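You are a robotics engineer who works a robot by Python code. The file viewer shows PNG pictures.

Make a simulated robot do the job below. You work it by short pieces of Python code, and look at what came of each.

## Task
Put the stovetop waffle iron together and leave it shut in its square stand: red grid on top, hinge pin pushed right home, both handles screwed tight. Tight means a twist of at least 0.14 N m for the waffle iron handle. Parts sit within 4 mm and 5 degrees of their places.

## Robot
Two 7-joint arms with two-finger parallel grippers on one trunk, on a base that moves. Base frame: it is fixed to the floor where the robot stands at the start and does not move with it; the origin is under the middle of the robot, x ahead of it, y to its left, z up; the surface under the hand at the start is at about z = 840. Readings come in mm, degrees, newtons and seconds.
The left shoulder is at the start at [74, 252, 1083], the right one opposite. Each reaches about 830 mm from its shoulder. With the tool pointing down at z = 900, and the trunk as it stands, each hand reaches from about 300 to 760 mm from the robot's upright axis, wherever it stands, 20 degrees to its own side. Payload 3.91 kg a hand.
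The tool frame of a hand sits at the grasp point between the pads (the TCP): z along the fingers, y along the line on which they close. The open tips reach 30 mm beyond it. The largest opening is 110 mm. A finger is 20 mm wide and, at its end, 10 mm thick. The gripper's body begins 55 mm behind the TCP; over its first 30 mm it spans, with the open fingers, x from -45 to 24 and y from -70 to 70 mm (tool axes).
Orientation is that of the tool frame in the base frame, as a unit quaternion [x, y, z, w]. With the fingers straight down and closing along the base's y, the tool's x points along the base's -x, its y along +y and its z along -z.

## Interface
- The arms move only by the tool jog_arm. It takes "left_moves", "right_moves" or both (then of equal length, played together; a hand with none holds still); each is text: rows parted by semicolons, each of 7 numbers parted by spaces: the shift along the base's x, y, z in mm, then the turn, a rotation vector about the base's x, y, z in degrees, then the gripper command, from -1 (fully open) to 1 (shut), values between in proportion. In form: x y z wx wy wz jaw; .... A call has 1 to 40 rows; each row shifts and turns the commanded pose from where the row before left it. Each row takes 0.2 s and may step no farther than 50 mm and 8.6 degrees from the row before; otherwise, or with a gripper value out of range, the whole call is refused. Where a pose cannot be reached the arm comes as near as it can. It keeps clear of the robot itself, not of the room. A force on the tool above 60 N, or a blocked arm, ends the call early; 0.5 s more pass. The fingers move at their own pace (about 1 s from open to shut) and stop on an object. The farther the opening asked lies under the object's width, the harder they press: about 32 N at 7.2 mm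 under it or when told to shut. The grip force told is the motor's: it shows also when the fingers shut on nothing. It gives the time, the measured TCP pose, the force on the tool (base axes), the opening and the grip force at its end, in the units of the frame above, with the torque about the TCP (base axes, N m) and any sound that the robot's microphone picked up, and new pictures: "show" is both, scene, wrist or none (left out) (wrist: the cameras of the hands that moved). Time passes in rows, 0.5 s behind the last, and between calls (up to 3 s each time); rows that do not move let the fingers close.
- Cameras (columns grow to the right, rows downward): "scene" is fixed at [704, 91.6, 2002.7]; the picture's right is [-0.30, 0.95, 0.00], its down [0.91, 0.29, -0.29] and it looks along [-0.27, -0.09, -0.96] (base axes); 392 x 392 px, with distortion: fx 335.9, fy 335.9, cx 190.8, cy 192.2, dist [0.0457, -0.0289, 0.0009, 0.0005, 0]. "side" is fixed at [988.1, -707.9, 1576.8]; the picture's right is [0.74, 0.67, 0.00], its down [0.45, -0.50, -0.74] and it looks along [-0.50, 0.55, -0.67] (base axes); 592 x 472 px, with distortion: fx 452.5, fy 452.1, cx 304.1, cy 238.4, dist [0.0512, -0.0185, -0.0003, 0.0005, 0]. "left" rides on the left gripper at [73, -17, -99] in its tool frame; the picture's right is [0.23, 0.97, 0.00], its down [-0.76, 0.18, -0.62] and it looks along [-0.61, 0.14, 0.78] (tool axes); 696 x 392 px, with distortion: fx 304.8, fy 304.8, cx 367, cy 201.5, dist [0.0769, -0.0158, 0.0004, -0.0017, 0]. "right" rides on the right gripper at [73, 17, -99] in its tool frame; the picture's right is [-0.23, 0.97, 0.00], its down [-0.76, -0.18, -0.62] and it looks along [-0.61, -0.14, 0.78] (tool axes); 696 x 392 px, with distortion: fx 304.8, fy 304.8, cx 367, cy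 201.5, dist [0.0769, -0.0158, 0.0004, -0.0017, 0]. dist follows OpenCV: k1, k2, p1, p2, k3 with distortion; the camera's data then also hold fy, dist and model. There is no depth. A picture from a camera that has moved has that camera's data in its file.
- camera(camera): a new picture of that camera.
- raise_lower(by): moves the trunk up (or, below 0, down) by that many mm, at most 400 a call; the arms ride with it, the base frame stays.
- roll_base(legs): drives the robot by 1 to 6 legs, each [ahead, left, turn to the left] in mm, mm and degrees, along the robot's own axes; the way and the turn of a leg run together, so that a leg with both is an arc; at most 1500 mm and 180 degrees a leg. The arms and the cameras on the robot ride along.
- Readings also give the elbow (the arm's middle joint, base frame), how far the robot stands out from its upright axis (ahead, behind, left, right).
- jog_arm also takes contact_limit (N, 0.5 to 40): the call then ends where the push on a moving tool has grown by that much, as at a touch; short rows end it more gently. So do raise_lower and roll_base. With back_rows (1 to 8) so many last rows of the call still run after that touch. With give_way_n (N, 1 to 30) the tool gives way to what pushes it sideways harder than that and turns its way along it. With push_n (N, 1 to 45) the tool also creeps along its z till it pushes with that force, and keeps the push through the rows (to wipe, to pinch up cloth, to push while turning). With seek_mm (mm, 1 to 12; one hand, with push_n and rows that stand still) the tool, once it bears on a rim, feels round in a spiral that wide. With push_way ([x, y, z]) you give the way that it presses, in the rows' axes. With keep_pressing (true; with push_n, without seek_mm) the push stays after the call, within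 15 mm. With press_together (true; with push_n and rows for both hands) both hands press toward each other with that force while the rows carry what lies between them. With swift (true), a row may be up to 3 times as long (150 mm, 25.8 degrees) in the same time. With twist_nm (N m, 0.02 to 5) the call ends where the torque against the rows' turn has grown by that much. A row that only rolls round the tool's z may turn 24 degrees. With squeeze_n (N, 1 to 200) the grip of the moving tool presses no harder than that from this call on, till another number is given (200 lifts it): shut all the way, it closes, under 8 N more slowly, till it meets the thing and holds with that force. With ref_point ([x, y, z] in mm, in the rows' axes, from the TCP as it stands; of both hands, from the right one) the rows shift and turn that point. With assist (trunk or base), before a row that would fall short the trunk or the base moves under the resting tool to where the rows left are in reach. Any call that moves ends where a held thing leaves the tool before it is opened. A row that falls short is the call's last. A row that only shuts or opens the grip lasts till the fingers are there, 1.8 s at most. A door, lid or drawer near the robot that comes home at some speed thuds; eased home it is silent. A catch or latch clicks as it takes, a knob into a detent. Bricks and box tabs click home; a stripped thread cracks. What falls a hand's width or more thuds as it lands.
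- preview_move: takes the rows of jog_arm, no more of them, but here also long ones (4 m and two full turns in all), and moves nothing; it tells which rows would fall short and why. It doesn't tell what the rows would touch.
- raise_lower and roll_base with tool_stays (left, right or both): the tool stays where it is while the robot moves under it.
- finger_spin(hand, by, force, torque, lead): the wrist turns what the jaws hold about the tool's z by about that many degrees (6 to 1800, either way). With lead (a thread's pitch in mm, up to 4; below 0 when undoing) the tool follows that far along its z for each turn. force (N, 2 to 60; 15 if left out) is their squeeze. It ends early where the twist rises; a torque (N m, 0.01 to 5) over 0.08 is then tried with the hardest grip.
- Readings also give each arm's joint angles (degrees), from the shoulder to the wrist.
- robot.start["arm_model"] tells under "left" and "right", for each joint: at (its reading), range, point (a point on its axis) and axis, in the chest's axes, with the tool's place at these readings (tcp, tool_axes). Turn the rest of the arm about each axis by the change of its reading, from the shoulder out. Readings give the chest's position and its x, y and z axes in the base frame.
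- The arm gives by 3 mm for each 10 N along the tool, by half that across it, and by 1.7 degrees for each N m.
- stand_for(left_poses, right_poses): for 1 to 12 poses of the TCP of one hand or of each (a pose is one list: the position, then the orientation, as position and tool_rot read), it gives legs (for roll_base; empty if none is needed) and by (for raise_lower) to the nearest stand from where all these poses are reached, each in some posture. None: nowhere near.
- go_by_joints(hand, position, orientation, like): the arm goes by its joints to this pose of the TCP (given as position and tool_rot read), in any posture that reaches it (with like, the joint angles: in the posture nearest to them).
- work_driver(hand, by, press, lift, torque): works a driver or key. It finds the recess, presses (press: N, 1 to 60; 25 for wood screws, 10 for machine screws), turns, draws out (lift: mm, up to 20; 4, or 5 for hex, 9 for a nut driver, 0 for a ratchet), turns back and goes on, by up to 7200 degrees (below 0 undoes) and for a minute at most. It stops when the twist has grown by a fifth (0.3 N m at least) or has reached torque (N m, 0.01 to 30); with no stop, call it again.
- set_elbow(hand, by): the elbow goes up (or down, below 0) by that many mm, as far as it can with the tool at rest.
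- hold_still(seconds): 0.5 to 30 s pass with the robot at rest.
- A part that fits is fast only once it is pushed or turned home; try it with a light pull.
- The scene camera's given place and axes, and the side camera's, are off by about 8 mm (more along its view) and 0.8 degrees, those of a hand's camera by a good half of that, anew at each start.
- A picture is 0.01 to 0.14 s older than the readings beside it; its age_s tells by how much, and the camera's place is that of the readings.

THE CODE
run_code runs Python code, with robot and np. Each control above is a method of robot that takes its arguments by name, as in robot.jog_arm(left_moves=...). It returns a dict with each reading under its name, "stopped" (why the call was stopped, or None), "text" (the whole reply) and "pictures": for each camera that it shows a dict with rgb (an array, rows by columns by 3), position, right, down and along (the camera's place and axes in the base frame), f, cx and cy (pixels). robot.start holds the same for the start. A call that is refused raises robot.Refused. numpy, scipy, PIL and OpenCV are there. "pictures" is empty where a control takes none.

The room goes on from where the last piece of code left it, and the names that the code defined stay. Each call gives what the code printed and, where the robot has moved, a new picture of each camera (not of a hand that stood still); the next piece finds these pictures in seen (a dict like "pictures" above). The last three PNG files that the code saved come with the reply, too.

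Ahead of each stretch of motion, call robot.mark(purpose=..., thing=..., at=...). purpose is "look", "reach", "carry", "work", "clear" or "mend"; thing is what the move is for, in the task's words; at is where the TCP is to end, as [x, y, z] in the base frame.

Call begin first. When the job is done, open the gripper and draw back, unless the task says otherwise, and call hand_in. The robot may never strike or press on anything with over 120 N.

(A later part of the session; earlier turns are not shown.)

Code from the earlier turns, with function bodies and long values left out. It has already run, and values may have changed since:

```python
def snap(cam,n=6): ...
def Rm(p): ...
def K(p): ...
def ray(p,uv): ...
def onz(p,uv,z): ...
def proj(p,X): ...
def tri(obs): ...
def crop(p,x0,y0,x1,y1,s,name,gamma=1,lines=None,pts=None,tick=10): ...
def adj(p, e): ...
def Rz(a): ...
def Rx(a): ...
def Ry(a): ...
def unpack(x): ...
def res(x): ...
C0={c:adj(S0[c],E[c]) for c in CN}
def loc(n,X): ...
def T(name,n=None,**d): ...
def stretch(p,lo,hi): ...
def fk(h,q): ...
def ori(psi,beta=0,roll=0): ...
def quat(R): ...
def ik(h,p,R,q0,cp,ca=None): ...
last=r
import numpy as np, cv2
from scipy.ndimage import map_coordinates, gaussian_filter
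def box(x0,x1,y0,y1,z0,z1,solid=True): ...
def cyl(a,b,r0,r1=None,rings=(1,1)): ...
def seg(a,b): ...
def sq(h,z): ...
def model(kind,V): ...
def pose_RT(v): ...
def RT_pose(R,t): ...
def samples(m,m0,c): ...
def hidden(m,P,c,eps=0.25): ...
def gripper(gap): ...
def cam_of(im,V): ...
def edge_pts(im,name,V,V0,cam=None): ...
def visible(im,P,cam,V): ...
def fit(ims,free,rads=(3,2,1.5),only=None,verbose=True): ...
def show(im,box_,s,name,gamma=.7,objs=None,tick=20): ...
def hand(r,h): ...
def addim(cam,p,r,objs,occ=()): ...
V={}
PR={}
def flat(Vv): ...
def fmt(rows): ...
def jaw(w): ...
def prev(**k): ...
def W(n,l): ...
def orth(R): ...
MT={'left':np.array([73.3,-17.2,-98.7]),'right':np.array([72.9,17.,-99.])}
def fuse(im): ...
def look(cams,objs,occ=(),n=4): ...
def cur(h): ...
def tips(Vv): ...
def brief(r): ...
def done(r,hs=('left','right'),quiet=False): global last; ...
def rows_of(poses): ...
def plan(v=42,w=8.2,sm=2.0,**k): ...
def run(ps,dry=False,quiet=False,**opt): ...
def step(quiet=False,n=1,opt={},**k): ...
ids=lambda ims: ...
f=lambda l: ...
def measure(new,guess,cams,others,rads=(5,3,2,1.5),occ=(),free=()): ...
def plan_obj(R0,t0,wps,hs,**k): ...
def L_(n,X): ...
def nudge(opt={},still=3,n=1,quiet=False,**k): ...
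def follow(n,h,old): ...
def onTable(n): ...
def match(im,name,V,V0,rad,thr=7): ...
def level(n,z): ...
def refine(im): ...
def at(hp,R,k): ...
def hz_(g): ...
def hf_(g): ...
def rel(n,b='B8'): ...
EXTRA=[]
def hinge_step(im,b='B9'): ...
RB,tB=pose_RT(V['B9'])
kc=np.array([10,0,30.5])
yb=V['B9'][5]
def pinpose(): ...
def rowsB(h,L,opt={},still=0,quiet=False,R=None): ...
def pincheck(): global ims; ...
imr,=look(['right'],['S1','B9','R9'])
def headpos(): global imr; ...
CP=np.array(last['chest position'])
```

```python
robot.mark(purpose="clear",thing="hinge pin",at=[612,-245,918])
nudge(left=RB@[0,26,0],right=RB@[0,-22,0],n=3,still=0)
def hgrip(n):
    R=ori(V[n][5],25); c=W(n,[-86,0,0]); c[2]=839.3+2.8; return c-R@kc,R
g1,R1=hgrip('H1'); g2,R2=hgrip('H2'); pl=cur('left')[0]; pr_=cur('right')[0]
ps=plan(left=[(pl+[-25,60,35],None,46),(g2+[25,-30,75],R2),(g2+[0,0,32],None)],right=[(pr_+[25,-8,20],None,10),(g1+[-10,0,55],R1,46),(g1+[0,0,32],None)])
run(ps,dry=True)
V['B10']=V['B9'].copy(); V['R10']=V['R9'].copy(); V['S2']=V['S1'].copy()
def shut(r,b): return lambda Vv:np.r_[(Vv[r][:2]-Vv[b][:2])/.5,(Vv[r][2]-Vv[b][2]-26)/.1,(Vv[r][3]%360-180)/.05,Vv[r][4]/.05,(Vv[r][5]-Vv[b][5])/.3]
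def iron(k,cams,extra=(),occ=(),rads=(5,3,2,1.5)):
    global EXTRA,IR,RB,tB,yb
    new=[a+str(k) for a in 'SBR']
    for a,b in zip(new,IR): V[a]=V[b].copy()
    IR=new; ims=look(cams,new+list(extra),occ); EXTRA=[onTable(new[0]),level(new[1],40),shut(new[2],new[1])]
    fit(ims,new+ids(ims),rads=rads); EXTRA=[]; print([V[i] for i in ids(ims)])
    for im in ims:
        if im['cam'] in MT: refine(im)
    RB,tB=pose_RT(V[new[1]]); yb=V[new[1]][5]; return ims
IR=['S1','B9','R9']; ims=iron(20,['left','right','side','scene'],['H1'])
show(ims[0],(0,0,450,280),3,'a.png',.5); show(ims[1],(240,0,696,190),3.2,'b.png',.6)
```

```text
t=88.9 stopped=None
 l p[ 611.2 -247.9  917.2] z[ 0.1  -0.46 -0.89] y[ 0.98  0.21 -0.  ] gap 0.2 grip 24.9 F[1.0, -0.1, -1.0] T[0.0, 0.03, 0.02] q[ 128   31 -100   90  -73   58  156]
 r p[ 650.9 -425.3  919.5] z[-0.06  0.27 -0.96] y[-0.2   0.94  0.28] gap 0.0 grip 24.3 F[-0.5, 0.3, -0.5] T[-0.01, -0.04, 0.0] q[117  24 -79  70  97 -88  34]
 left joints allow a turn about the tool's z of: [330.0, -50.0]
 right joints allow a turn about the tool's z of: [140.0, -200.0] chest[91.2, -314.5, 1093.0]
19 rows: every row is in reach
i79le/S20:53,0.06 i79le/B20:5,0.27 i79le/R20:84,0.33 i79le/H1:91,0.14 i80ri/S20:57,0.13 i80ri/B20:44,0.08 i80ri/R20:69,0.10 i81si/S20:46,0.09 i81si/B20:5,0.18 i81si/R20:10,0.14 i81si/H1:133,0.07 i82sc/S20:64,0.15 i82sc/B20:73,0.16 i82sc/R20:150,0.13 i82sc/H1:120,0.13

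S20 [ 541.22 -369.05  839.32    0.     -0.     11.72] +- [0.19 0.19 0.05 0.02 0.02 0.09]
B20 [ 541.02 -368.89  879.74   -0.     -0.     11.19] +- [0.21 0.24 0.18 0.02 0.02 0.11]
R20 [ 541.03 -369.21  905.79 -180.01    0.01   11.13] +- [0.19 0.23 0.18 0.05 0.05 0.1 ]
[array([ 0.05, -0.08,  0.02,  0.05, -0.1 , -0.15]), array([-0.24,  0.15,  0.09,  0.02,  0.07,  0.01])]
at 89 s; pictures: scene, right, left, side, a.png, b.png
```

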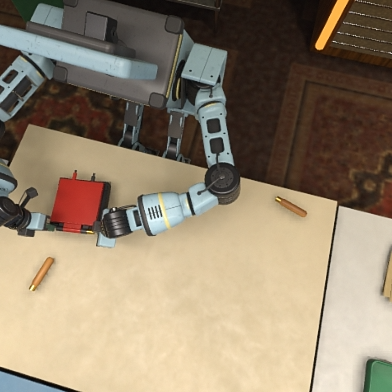

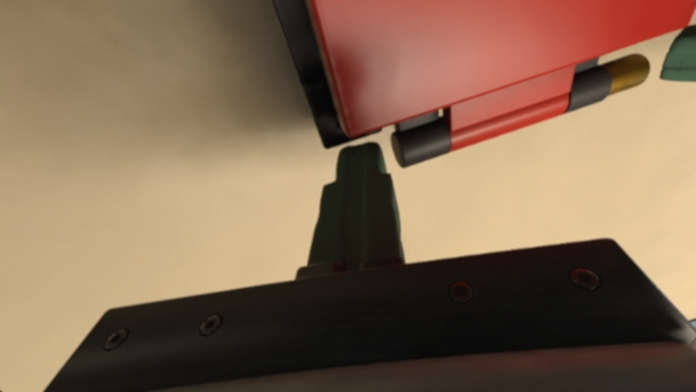

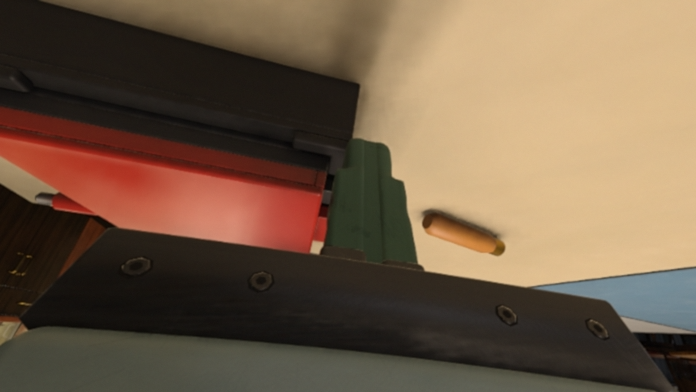

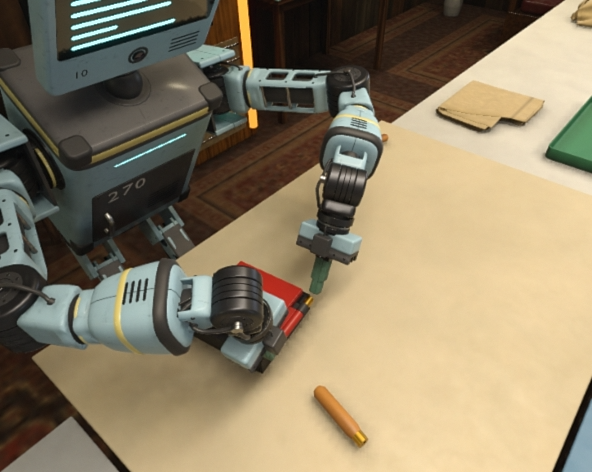

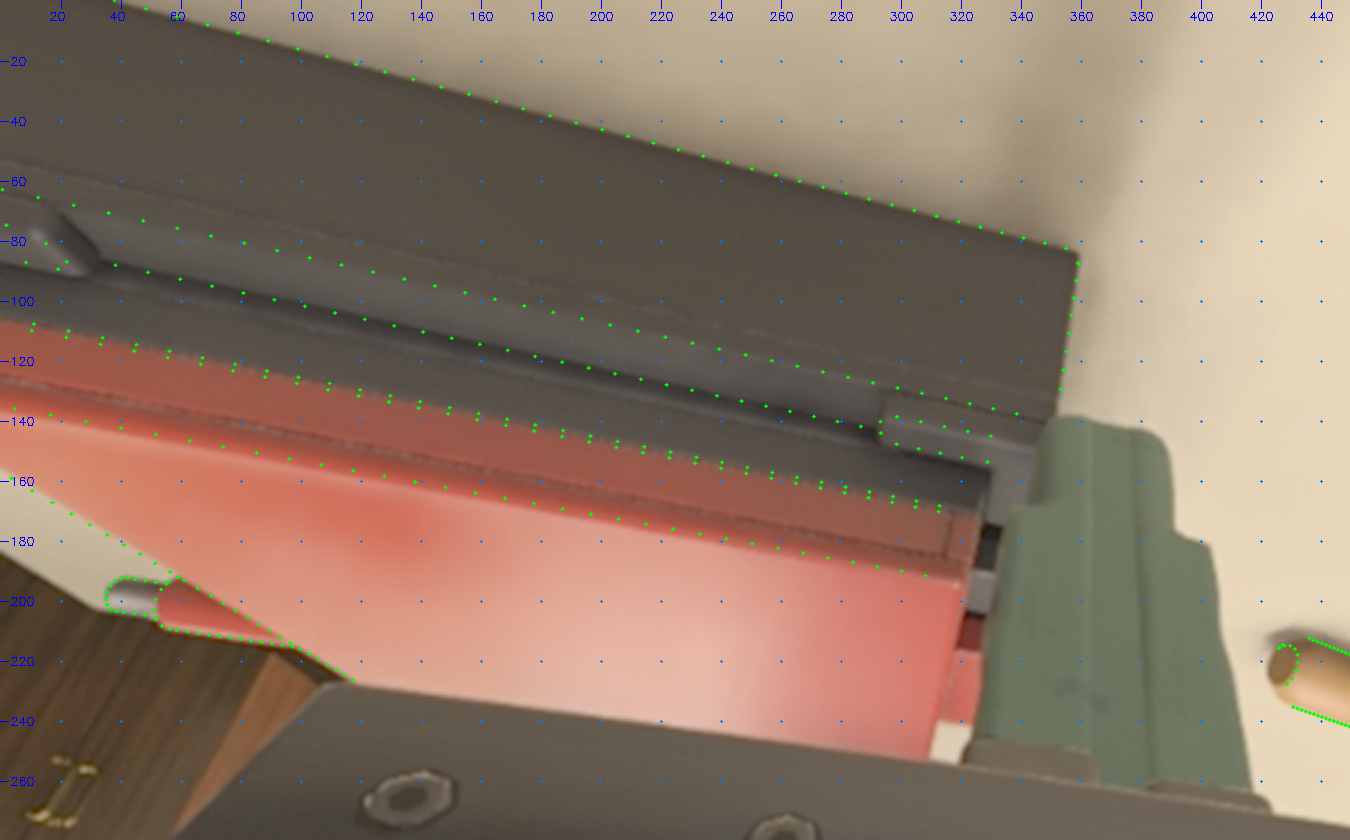

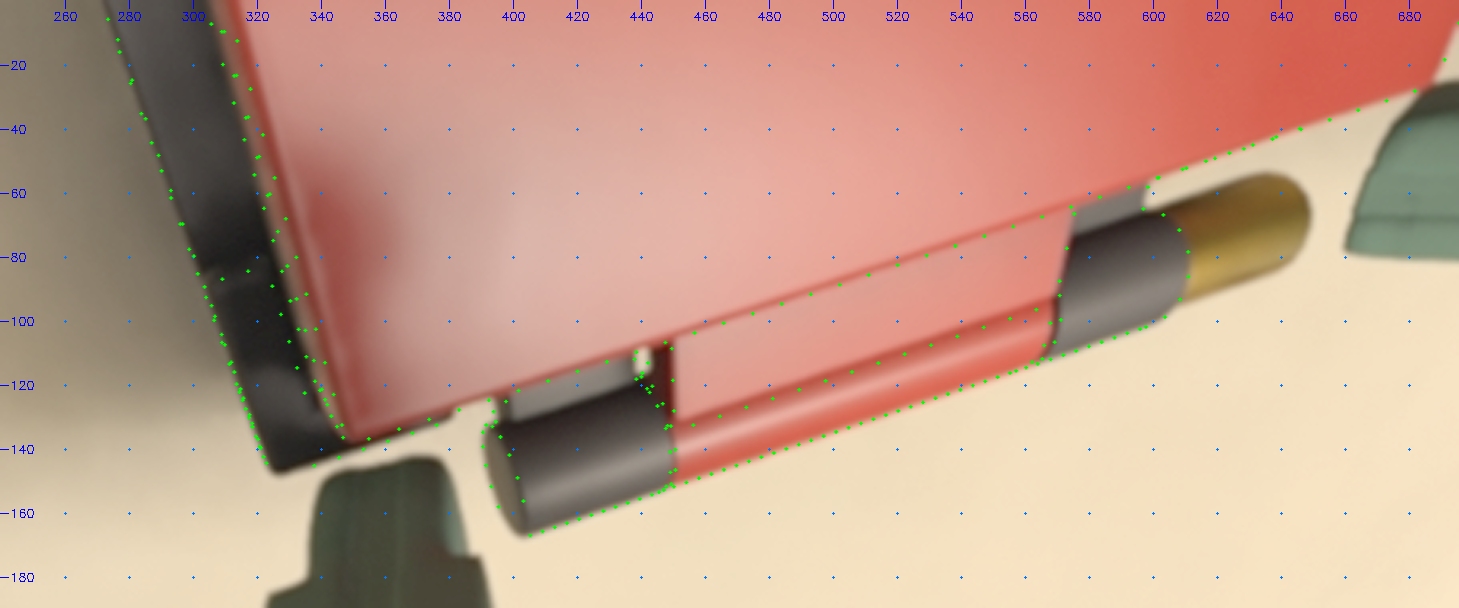

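```python
robot.mark(purpose="reach",thing="handles",at=list(g2.round()))
ps=plan(left=[(pl+[-25,60,35],None,46),(g2+[25,-30,75],R2),(g2+[0,0,32],None)],right=[(pr_+[25,-8,25],None,10),(g1+[-10,0,60],R1,46),(g1+[0,0,32],None)])
run(ps)
ims=look(['left'],['H2'])+look(['right'],['H1'])
fit(ims,ids(ims),rads=(4,2,1.5)); print([V[i] for i in ids(ims)]); refine(ims[0]); refine(ims[1])
show(ims[0],(230,30,520,270),4,'a.png',.8); show(ims[1],(230,30,520,270),4,'b.png',.8)
```

```text
t=93.1 stopped=None
 l p[335.2 362.3 907.5] z[-0.11 -0.41 -0.91] y[ 0.97 -0.25 -0.01] gap 46.2 grip 0.0 F[0.1, 0.7, 0.2] T[-0.01, 0.04, -0.04] q[ 134   97 -101   69  -73  108   51]
 r p[ 764.5 -399.8  905.7] z[ 0.42 -0.06 -0.91] y[0.17 0.99 0.01] gap 45.8 grip 0.1 F[0.7, 0.8, 0.5] T[-0.01, 0.0, 0.03] q[122   8 -92  51  71 -74  57]
 left joints allow a turn about the tool's z of: [220.0, -120.0]
 right joints allow a turn about the tool's z of: [120.0, -230.0] chest[92.0, -315.4, 1092.3]
i83le/H2:97,0.12 i84ri/H1:127,0.20

[array([ 0.59,  0.21,  0.12,  0.03, -0.12, -0.03]), array([-1.24,  0.41, -0.18,  0.05,  0.16,  0.09])]
at 93 s; pictures: scene, right, left, side, a.png, b.png
```

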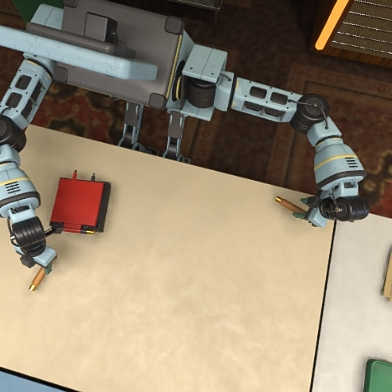

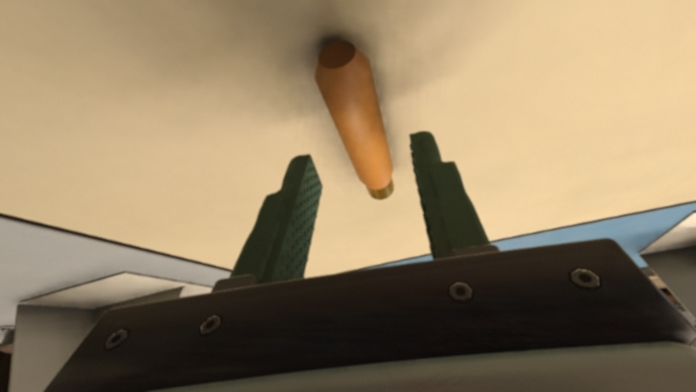

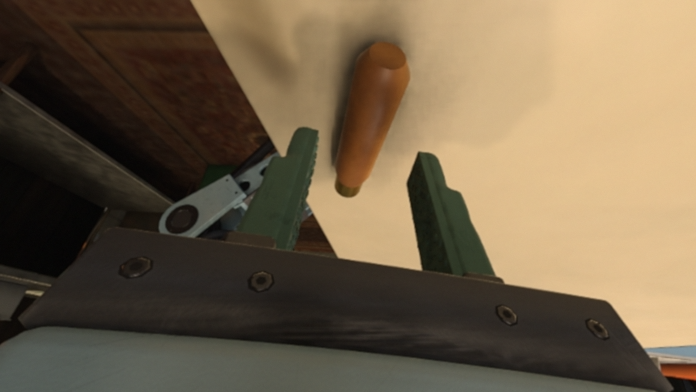

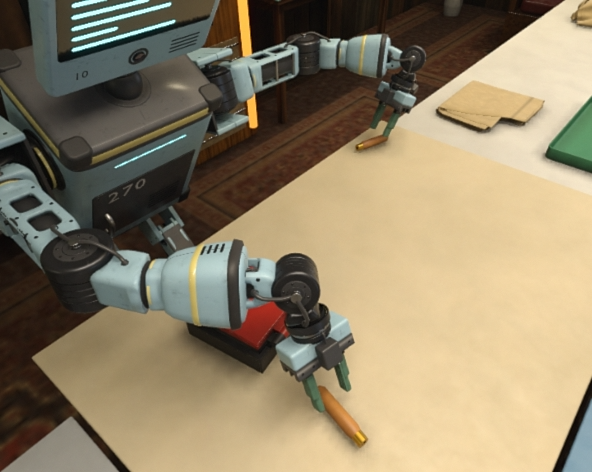

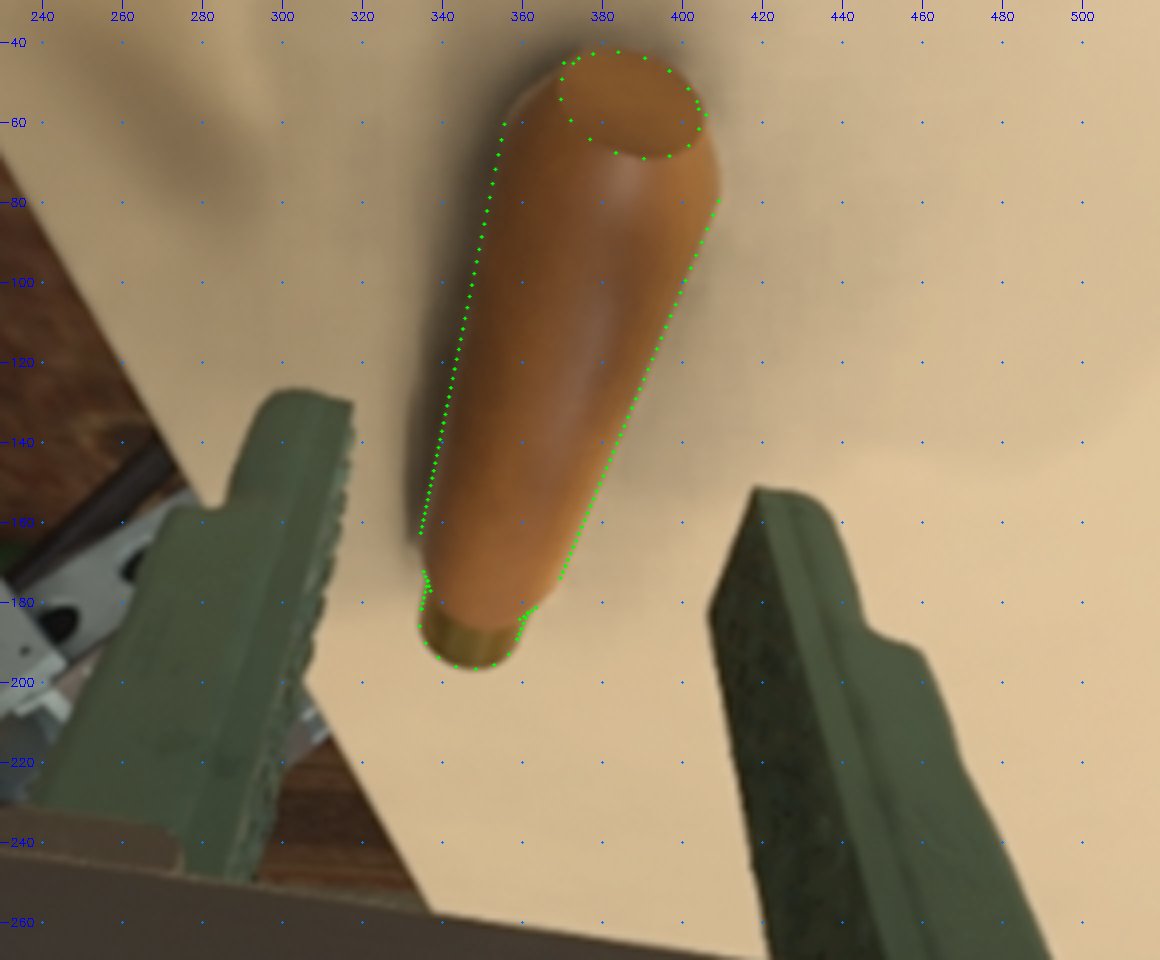

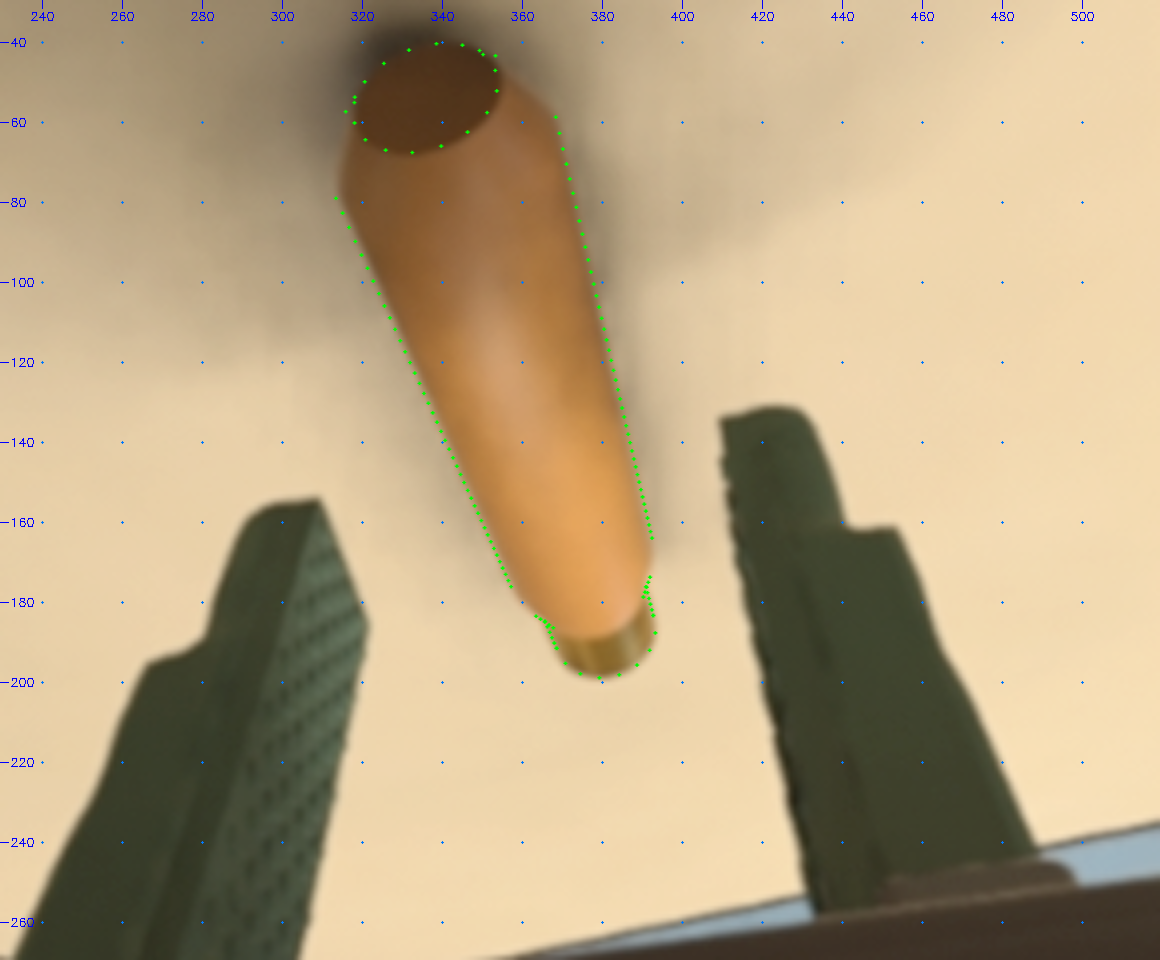

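```python
run(plan(left=[(g2,R2,38)],right=[(g1,R1,38)],v=16,sm=1),contact_limit=6)
if not last['stopped']: step(left=[0],right=[0])
V['H3']=V['H1'].copy(); V['H4']=V['H2'].copy()
ims=look(['left'],['H4'],n=6)+look(['right'],['H3'],n=6)+look(['side'],['H3','H4'])
lying=lambda n:(lambda Vv:np.array([(Vv[n][2]-Vv['zt'][0]-12.5)/.1,Vv[n][3]/.02,Vv[n][4]/.1]))
EXTRA=[lying('H3'),lying('H4')]; fit(ims,['H3','H4']+ids(ims),rads=(4,2,1.5)); EXTRA=[]; refine(ims[0]); refine(ims[1]); print([V[i] for i in ids(ims)])
HT={}
for h,n in(('left','H4'),('right','H3')):
    p,R,_=cur(h); Rh,th=pose_RT(V[n]); HT[h]=(R.T@Rh,R.T@(th-p)); print(h,HT[h][0][:,0]*100,HT[h][1])
REF={'left':ims[0],'right':ims[1]}
show(ims[0],(270,60,470,250),5,'a.png',.8); show(ims[1],(270,60,470,250),5,'b.png',.8)
```

```text
t=94.9 stopped=None
 l p[334.9 360.6 873.9] z[-0.1  -0.41 -0.91] y[ 0.97 -0.25  0.  ] gap 37.6 grip 0.1 F[-0.5, -0.4, -0.3] T[-0.01, -0.01, 0.0] q[ 131   97 -105   70  -71  102   49]
 r p[ 763.3 -400.6  872.9] z[ 0.41 -0.08 -0.91] y[ 0.17  0.99 -0.01] gap 37.4 grip 0.2 F[0.9, 0.1, 1.8] T[-0.01, -0.01, 0.02] q[119   7 -93  51  69 -72  58]
 left joints allow a turn about the tool's z of: [220.0, -120.0]
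 right joints allow a turn about the tool's z of: [120.0, -230.0] chest[92.1, -315.3, 1092.3]
t=95.8 stopped=None
 l p[334.8 360.5 873.8] z[-0.11 -0.41 -0.91] y[ 0.97 -0.26  0.  ] gap 23.6 grip 32.0 F[0.0, -0.4, 0.3] T[-0.03, -0.04, -0.03] q[ 131   97 -105   70  -71  102   49]
 r p[ 763.3 -400.5  873.1] z[ 0.41 -0.08 -0.91] y[ 0.17  0.99 -0.01] gap 23.9 grip 31.6 F[0.5, 0.4, -0.2] T[0.0, 0.02, 0.01] q[119   7 -93  51  69 -72  58]
 left_mean force: [-0.24, 0.08, 0.19]
 right_mean force: [0.19, 0.33, 0.05]
 left joints allow a turn about the tool's z of: [220.0, -120.0]
 right joints allow a turn about the tool's z of: [120.0, -230.0] chest[92.1, -315.3, 1092.3]
i85le/H4:52,0.12 i86ri/H3:56,0.09 i87si/H3:73,0.12 i87si/H4:44,0.35

H3 [ 852.23 -416.05  851.8     0.     -0.02   -9.56] +- [0.44 0.26 0.1  0.02 0.1  0.18]
H4 [ 311.47  275.07  851.81    0.     -0.   -105.07] +- [0.52 0.68 0.1  0.02 0.1  0.23]
[array([ 0.1 ,  0.07, -0.01,  0.02, -0.02,  0.  ]), array([-0.22,  0.31,  0.04,  0.05,  0.04,  0.  ])]
left [-90.75  -0.49  42.  ] [-71.73  -0.85  56.19]
right [-90.69   0.11  42.14] [-72.91   0.28  57.77]
at 96 s; pictures: scene, right, left, side, a.png, b.png
```

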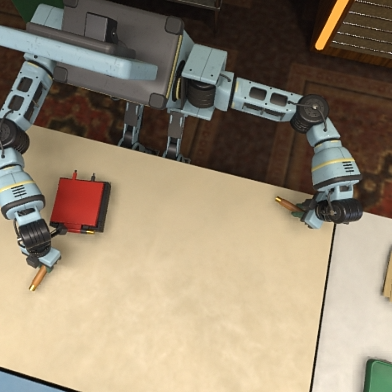

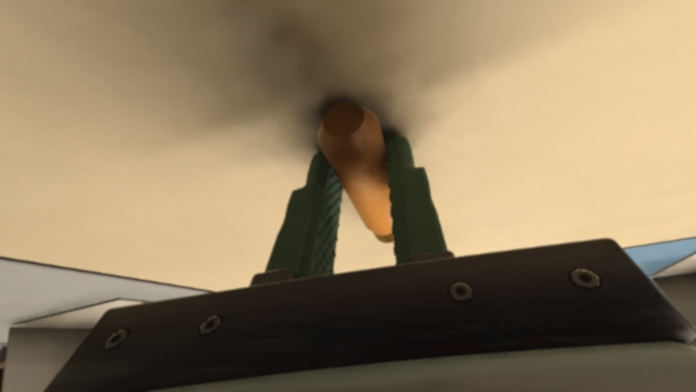

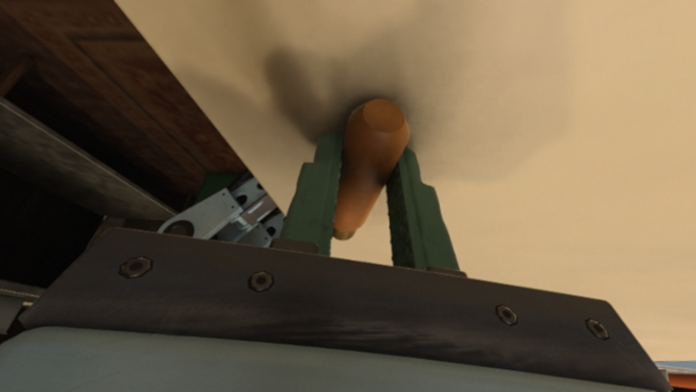

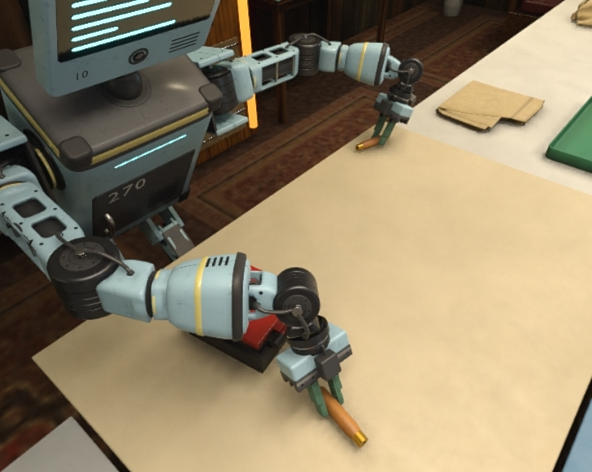

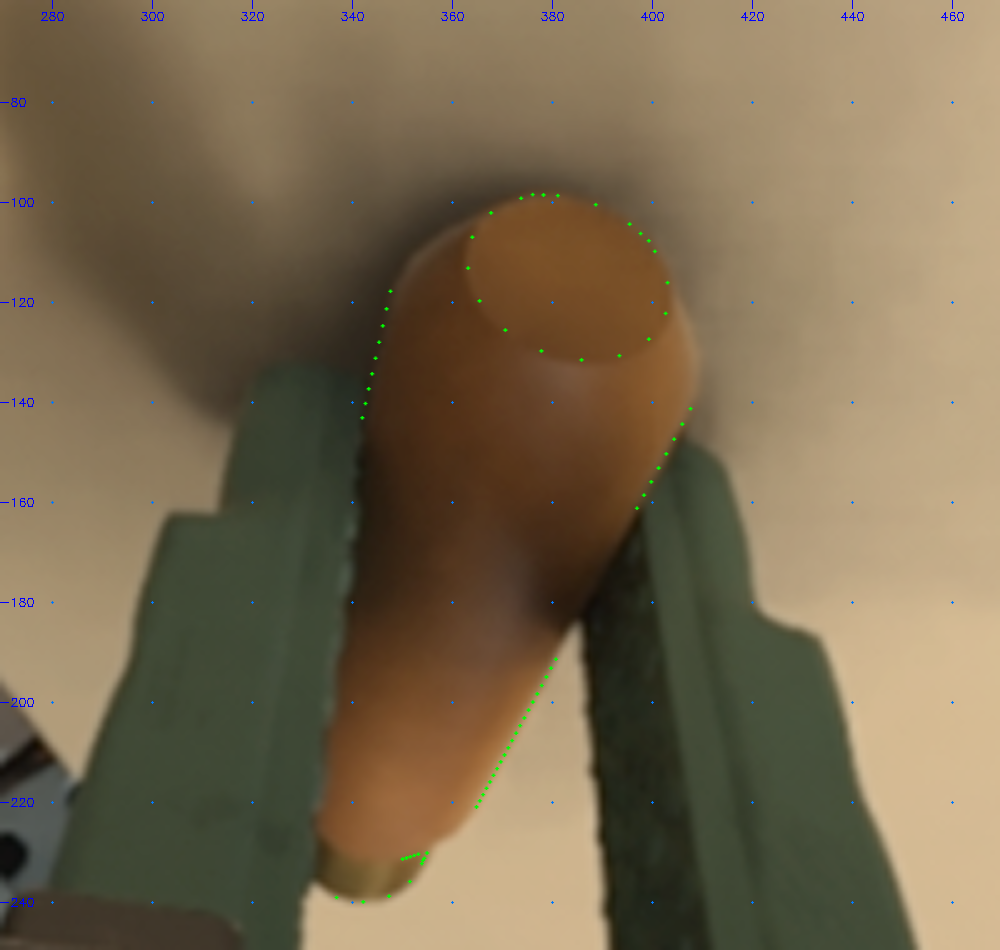

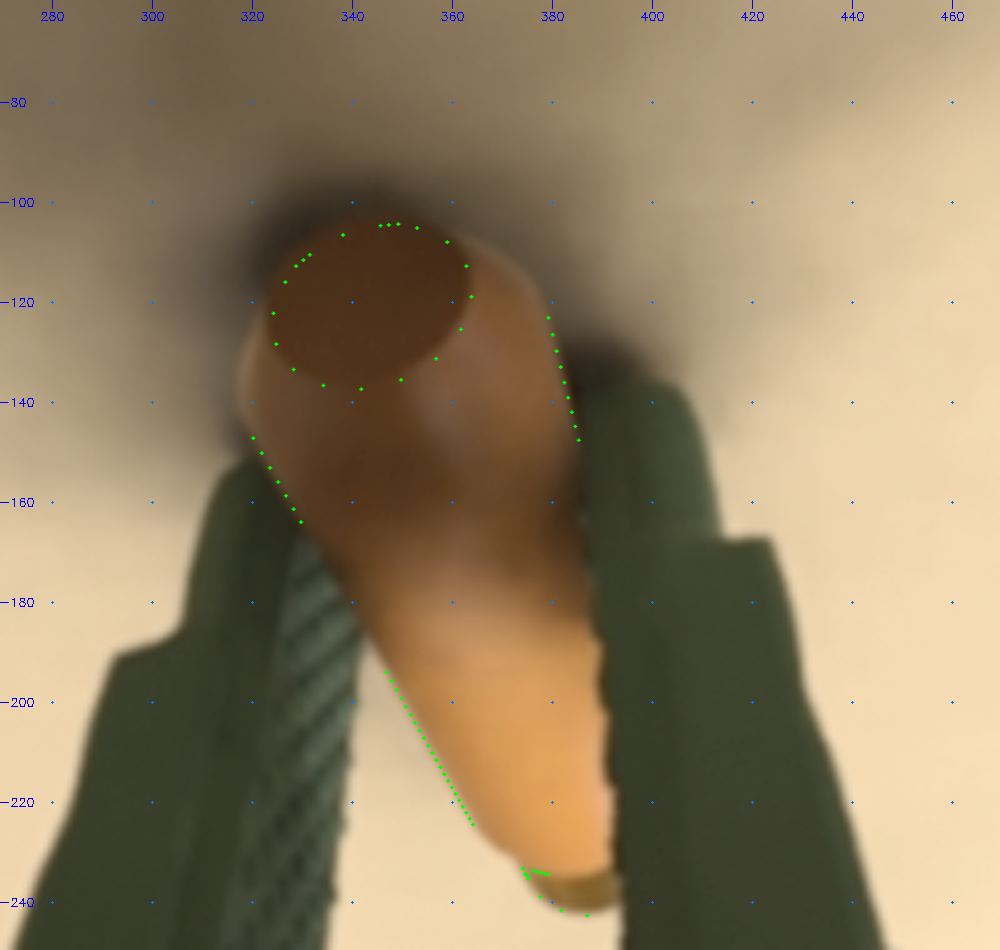

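```python
print(tri([(C0['scene'],(319,47)),(C0['side'],(254,127))]))
def stud(h):   # frame at the stud's tip, x into the grid, z up
    if h=='left': return Rz(V[IR[1]][5]),W(IR[1],[-111,30,6.3])
    return Rz(V[IR[2]][5]),W(IR[2],[-111,30,6.3])
def hold_pose(h,x,roll,dy=0,dz=0):
    Rs,ts=stud(h); R=Rs@Rx(roll)@HT[h][0].T; return ts+Rs@[x,dy,dz]-R@HT[h][1],R
def coax(h,roll=0,beta=90,x=-112):
    Rs,ts=stud(h); return ts+Rs@[x,0,0],Rs@ori(0,beta,roll)
for b in ([-150,-80,0],[-200,-80,0]):
    cp=np.array(last['chest position'])+b; print(b,cp)
    for h,q,rl in (('left',[122,40,-90,110,-90,88,-100],(-50,0,40)),('right',[122,40,-88,110,92,-90,80],(-30,0,60))):
        q=np.array(q,float)
        for n,(p,R) in [(r,hold_pose(h,0,r)) for r in rl]+[('c%d'%be,coax(h,0,be)) for be in(30,60,90)]:
            q,e,pts=ik(h,p,R,q,cp); print(h,n,q.round(),round(e,1),pts[3].round(),pts[5].round())
```

```text
(array([-331.47,  333.59,  732.77]), [array([-1. , 25.8]), array([-20.5, -17.5])])
[-150, -80, 0] [ -57.9 -395.3 1092.3]
left -50 [  91.   41.  -74.  135. -146.   62.  -63.] 0.0 [197.  53. 954.] [ 232. -248. 1010.]
left 0 [ 113.   14.  -83.  116. -119.  106.  -74.] 0.0 [ 285.  -89. 1039.] [ 261. -394. 1079.]
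left 40 [ 130.   -9. -107.   89.  -95.  115.  -84.] 0.0 [ 280. -221. 1127.] [ 285. -516. 1034.]
left c30 [ 125.   12.  -99.  120. -117.   96.  -60.] 0.0 [ 290. -104. 1099.] [ 223. -401. 1051.]
left c60 [ 127.    1. -114.  125. -140.  112.  -44.] 0.0 [ 291. -166. 1104.] [ 155. -415.  981.]
left c90 [ 141.  -23. -138.  121. -134.  115.  -16.] 15.0 [ 247. -291. 1163.] [ 136. -414.  902.]
right -30 [ 132.    7. -102.  111.   71. -105.   85.] 0.0 [ 289. -655. 1139.] [ 252. -357. 1067.]
right 0 [126.  25. -93. 121.  68. -86.  87.] 0.0 [ 273. -760. 1106.] [ 270. -452. 1093.]
right 60 [101.  53. -82. 124.  81. -27.  70.] 0.0 [ 171. -896. 1008.] [ 303. -617.  997.]
right c30 [125.  26. -98. 128.  59. -85.  95.] 0.0 [ 272. -764. 1103.] [ 235. -460. 1064.]
right c60 [ 121.   23. -110.  139.   18.  -97.  110.] 0.0 [ 278. -751. 1072.] [ 167. -473.  994.]
right c90 [ 117.   15. -129.  134.  -20. -114.  117.] 0.0 [ 286. -710. 1043.] [ 142. -478.  899.]
[-200, -80, 0] [-107.9 -395.3 1092.3]
left -50 [  94.   40.  -74.  125. -141.   56.  -68.] 0.0 [156.  47. 964.] [ 232. -248. 1010.]
left 0 [ 115.   15.  -84.  106. -119.  100.  -81.] 0.0 [ 236.  -87. 1051.] [ 261. -394. 1079.]
left 40 [ 128.   -9. -106.   79. -103.  115.  -94.] 0.0 [ 232. -221. 1111.] [ 285. -516. 1034.]
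left c30 [ 121.   13.  -96.  112. -120.   95.  -70.] 0.0 [ 239.  -94. 1080.] [ 223. -401. 1051.]
left c60 [ 123.    6. -110.  118. -147.  108.  -55.] 0.0 [ 243. -137. 1083.] [ 155. -415.  981.]
left c90 [ 137.  -19. -140.  113. -143.  115.  -23.] 0.0 [ 211. -271. 1144.] [ 130. -420.  886.]
right -30 [ 132.    7. -104.  102.   69. -101.   76.] 0.0 [ 239. -657. 1138.] [ 252. -357. 1067.]
right 0 [126.  25. -93. 112.  69. -82.  78.] 0.0 [ 225. -757. 1106.] [ 270. -452. 1093.]
right 60 [ 96.  48. -75. 113.  92. -32.  56.] 0.0 [ 135. -876.  988.] [ 303. -617.  997.]
right c30 [120.  27. -92. 119.  58. -84.  84.] 0.0 [ 221. -768. 1076.] [ 235. -460. 1064.]
right c60 [ 114.   28. -102.  131.   16.  -90.   98.] 0.0 [ 216. -775. 1041.] [ 167. -473.  994.]
right c90 [ 109.   24. -117.  127.  -26.  -98.  108.] 0.0 [ 215. -759. 1005.] [ 142. -478.  899.]
at 96 s; pictures: none, as the robot has not moved
```

```python
for b in ([-300,-90,0],):
    cp=np.array(last['chest position'])+b; print(b,cp)
    for h,q,rl in (('left',[122,40,-90,110,-90,88,-100],(-50,0,40)),('right',[122,40,-88,110,92,-90,80],(-30,0,60))):
        q=np.array(q,float)
        for n,(p,R) in [(r,hold_pose(h,0,r)) for r in rl]+[('c%d'%be,coax(h,0,be)) for be in(30,60,90)]:
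            q,e,pts=ik(h,p,R,q,cp); print(h,n,q.round(),round(e,1),pts[3].round(),pts[5].round())
fp=lambda z:[[-590,-650,z],[-590,-170,z],[-200,-170,z],[-200,-650,z],[-590,-650,z]]
crop(C0['scene'],0,0,392,200,3.5,'a.png',0.5,lines=[fp(0),fp(800)],tick=40)
crop(C0['side'],0,0,330,472,2.5,'b.png',0.5,lines=[fp(0),fp(800)],tick=40)
P_=lambda a:list(a[0])+list(quat(a[1]))
print(robot.stand_for(left_poses=[P_(hold_pose('left',0,-50)),P_(hold_pose('left',0,40)),P_(coax('left'))],right_poses=[P_(hold_pose('right',0,-30)),P_(hold_pose('right',0,60)),P_(coax('right'))])['text'])
```

```text
[-300, -90, 0] [-207.9 -405.3 1092.3]
left -50 [ 101.   36.  -76.  104. -126.   45.  -83.] 0.0 [ 79.  19. 989.] [ 232. -248. 1010.]
left 0 [ 120.   12.  -89.   85. -116.   88.  -96.] 0.0 [ 140. -110. 1075.] [ 261. -394. 1079.]
left 40 [ 122.  -13. -103.   52. -117.  110. -117.] 0.0 [ 127. -255. 1081.] [ 285. -516. 1034.]
left c30 [ 115.   13.  -88.   93. -126.   91.  -90.] 0.0 [ 137. -105. 1048.] [ 223. -401. 1051.]
left c60 [ 115.   12. -101.  103. -157.   96.  -74.] 0.0 [ 137. -112. 1041.] [ 155. -415.  981.]
left c90 [ 128.   -4. -134.   99. -164.  105.  -43.] 0.0 [ 139. -198. 1101.] [ 130. -420.  886.]
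right -30 [ 130.    2. -106.   78.   67.  -92.   60.] 0.0 [ 140. -638. 1129.] [ 252. -357. 1067.]
right 0 [125.  18. -94.  87.  72. -75.  62.] 0.0 [ 135. -729. 1105.] [ 270. -452. 1093.]
right 60 [ 94.  35. -64.  88. 102. -43.  38.] 0.0 [  75. -823.  964.] [ 303. -617.  997.]
right c30 [115.  21. -86.  97.  58. -80.  66.] 0.0 [ 130. -750. 1052.] [ 235. -460. 1064.]
right c60 [107.  26. -90. 111.  17. -76.  83.] 0.0 [ 113. -777. 1009.] [ 167. -473.  994.]
right c90 [100.  26. -99. 110. -27. -76. 100.] 0.0 [  99. -777.  965.] [ 142. -478.  899.]
legs: [[0.0, -75.0, 0.0]]
by: 100.0
at 96 s; pictures: scene, side, a.png, b.png
```

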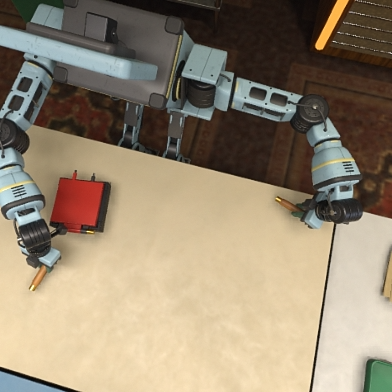

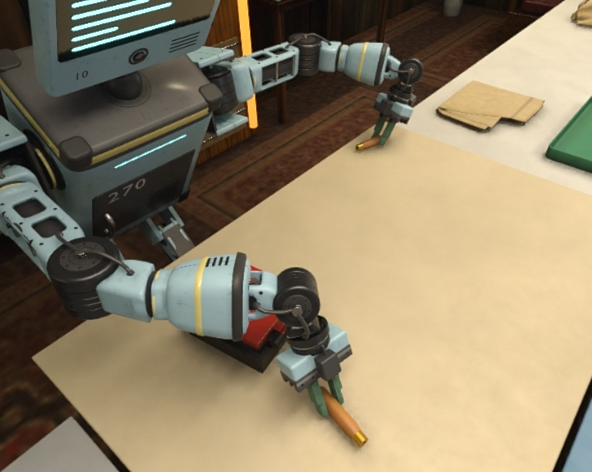

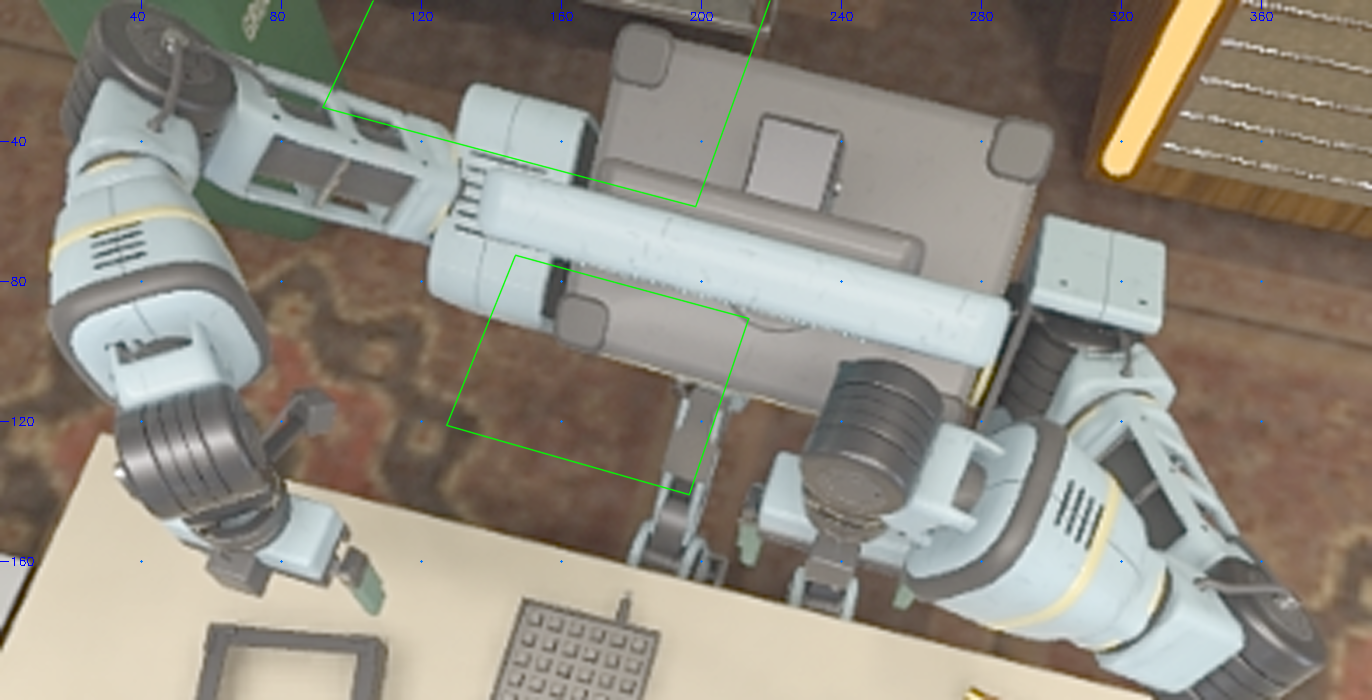

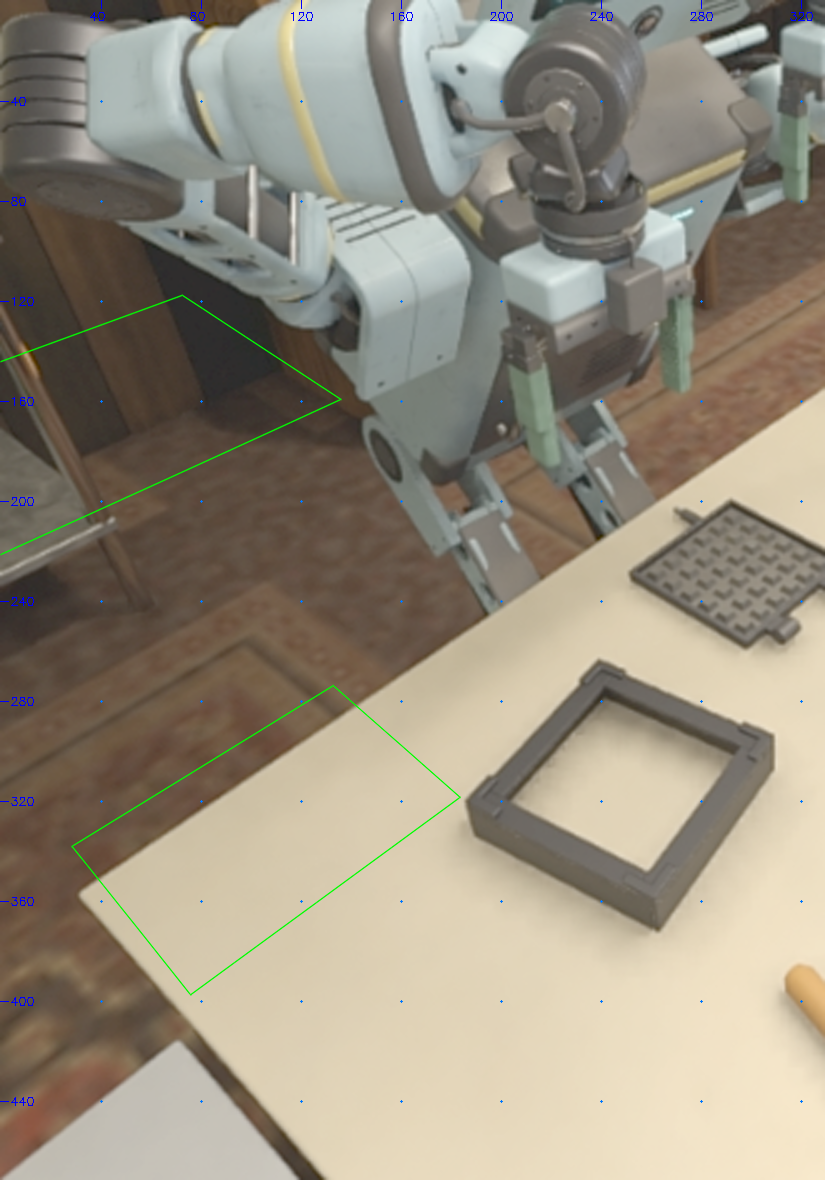

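```python
robot.mark(purpose="carry",thing="handles",at=list(hold_pose('left',-8,-45)[0].round()))
pl=cur('left')[0]; pr_=cur('right')[0]
ps=plan(left=[(pl+[0,-5,35],ori(250,24)),([385,190,940],ori(170,10)),([470,-30,965],ori(90,5)),([580,-230,965],ori(11,20))],
        right=[(pr_+[0,-3,35],None),(pr_+[-15,-30,85],ori(5,22)),([690,-465,975],ori(30,18)),([640,-490,975],ori(50,15))],w=8.4)
run(ps,dry=True); run(ps)
if not last['stopped']: done(robot.roll_base(legs=[[-275,-90,0]]))
```

```text
32 rows: every row is in reach
t=102.7 stopped=None
 l p[ 577.8 -230.9  965.4] z[ 0.34  0.07 -0.94] y[-0.19  0.98 -0.  ] gap 23.6 grip 31.8 F[0.5, 0.4, -0.8] T[0.0, 0.01, 0.01] q[133  25 -95 102 -99  88 -91]
 r p[ 640.  -489.1  975. ] z[ 0.17  0.21 -0.96] y[-0.76  0.65  0.01] gap 23.9 grip 32.2 F[0.6, 0.7, 0.1] T[-0.01, 0.0, 0.0] q[124  37 -82  87  92 -85   1]
 left joints allow a turn about the tool's z of: [80.0, -270.0]
 right joints allow a turn about the tool's z of: [170.0, -170.0] chest[92.1, -315.1, 1092.4]
t=105.0 stopped=None
 l p[ 305.9 -320.9  965.7] z[ 0.34  0.07 -0.94] y[-0.2   0.98 -0.  ] gap 23.6 grip 32.3 F[0.6, 0.3, -1.3] T[0.02, 0.0, 0.02] q[133  25 -95 102 -99  88 -91]
 r p[ 365.5 -579.1  975.1] z[ 0.17  0.21 -0.96] y[-0.76  0.65  0.01] gap 23.9 grip 31.8 F[0.9, -0.1, -0.8] T[-0.01, 0.03, 0.01] q[124  37 -82  87  92 -85   1] chest[-181.7, -403.9, 1094.0]
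at 105 s; pictures: scene, right, left, side
```

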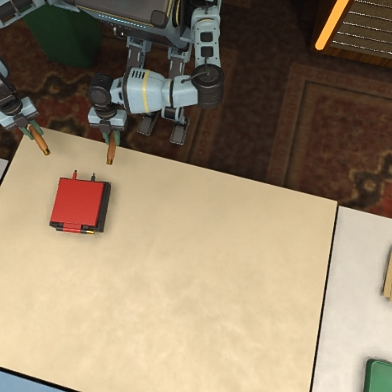

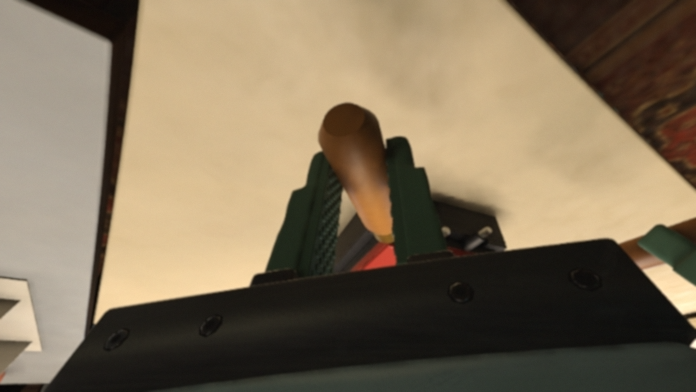

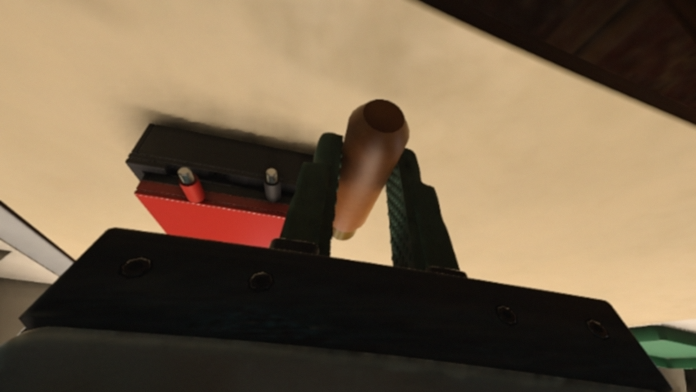

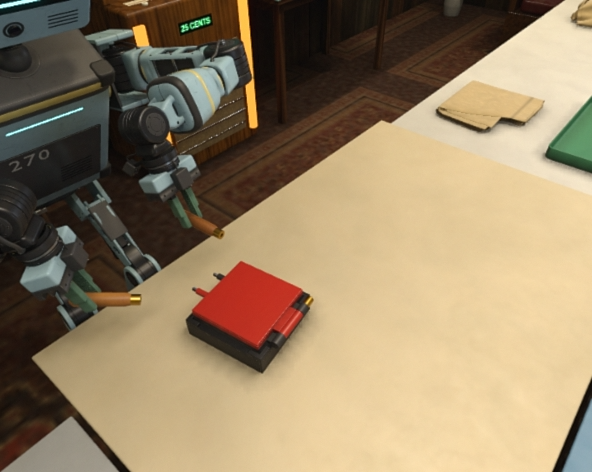

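```python
def inhand(h):
    p,R,_=cur(h); return RT_pose(R@HT[h][0],p+R@HT[h][1])
V['H5']=inhand('left'); V['H6']=inhand('right')
ims=iron(21,['left','right','side','scene'],occ=['H5','H6'],rads=(3,2,1.5))
ps=plan(left=[hold_pose('left',-22,-40,5,12),hold_pose('left',-6,-45)],v=25)
run(plan(left=[hold_pose('left',-22,-40,5,12),hold_pose('left',-6,-45),hold_pose('left',3,-45),hold_pose('left',3,0),hold_pose('left',3,40),coax('left',10,50,-100),coax('left')]),dry=True)
run(ps)
def align(h,k):
    global ims
    V['H5']=inhand('left') if HT.get('left') else V['H5']; V['H6']=inhand('right'); n='H5' if h=='left' else 'H6'; o='right' if h=='left' else 'left'
    ims=look([h,o,'side','scene'],IR,['H5','H6'],n=6); fit(ims,ids(ims),rads=(3,2,1.5)); refine(ims[0]); refine(ims[1]); print([V[i] for i in ids(ims)])
    V[n]=inhand(h); Rs,ts=stud(h); print('by hand',Rs.T@(W(n,[0,0,0])-ts),Rs.T@(W(n,[-100,0,0])-ts))
    for im in ims: im['objs'].append(n); im['occ'].remove(n)
    for im,nm,w,s in((ims[0],'a.png',60,8),(ims[1],'b.png',50,10),(ims[2],'c.png',30,16)):
        c=proj(cam_of(im,V),ts).astype(int); show(im,(max(c[0]-w,0),max(c[1]-w*2//3,0),c[0]+w,c[1]+w*2//3),s,nm,.6,tick=10)
align('left',0)
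```

```text
i88le/S21:40,0.10 i88le/B21:40,0.27 i88le/R21:97,0.15 i89ri/S21:46,0.13 i89ri/B21:44,0.38 i89ri/R21:13,0.09 i90si/S21:127,0.06 i90si/B21:60,0.13 i90si/R21:173,0.08 i91sc/S21:134,0.13 i91sc/B21:81,0.13 i91sc/R21:163,0.17

S21 [ 541.38 -369.02  839.33   -0.      0.     11.69] +- [0.18 0.16 0.05 0.02 0.02 0.14]
B21 [ 540.64 -369.13  879.53   -0.     -0.     11.12] +- [0.26 0.26 0.16 0.02 0.02 0.14]
R21 [ 541.06 -369.05  905.58 -180.01    0.02   11.1 ] +- [0.2  0.16 0.16 0.05 0.05 0.11]
[array([-0.03, -0.39, -0.06, -0.12,  0.06, -0.08]), array([-0.12, -0.04, -0.03, -0.02,  0.02, -0.02])]
28 rows: every row is in reach
t=107.1 stopped=None
 l p[ 330.8 -364.2  902.4] z[ 0.54 -0.55 -0.64] y[-0.14  0.69 -0.71] gap 23.6 grip 32.1 F[-0.2, 0.3, -1.1] T[-0.02, 0.05, 0.0] q[ 110   37  -88  111 -129   47  -72]
 r p[ 365.7 -579.3  974.7] z[ 0.17  0.2  -0.96] y[-0.76  0.65  0.01] gap 23.9 grip 32.3 F[-0.7, 0.7, -1.1] T[-0.04, 0.0, 0.0] q[124  37 -82  87  92 -85   1]
 left joints allow a turn about the tool's z of: [170.0, -310.0] chest[-181.5, -404.0, 1094.0]
i92le/S21:30,0.20 i92le/B21:12,0.20 i92le/R21:68,0.13 i93ri/S21:39,0.07 i93ri/B21:37,0.17 i93ri/R21:12,0.05 i94si/S21:128,0.06 i94si/B21:54,0.14 i94si/R21:169,0.08 i95sc/S21:134,0.13 i95sc/B21:79,0.16 i95sc/R21:165,0.17

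[array([ 0.59, -0.4 ,  0.16, -0.12, -0.17, -0.08]), array([-0.01, -0.01, -0.02, -0.  , -0.  , -0.01])]
by hand [-6.05  0.66  0.66] [-106.05    0.66    0.62]
at 107 s; pictures: scene, left, side, a.png, b.png, c.png
```

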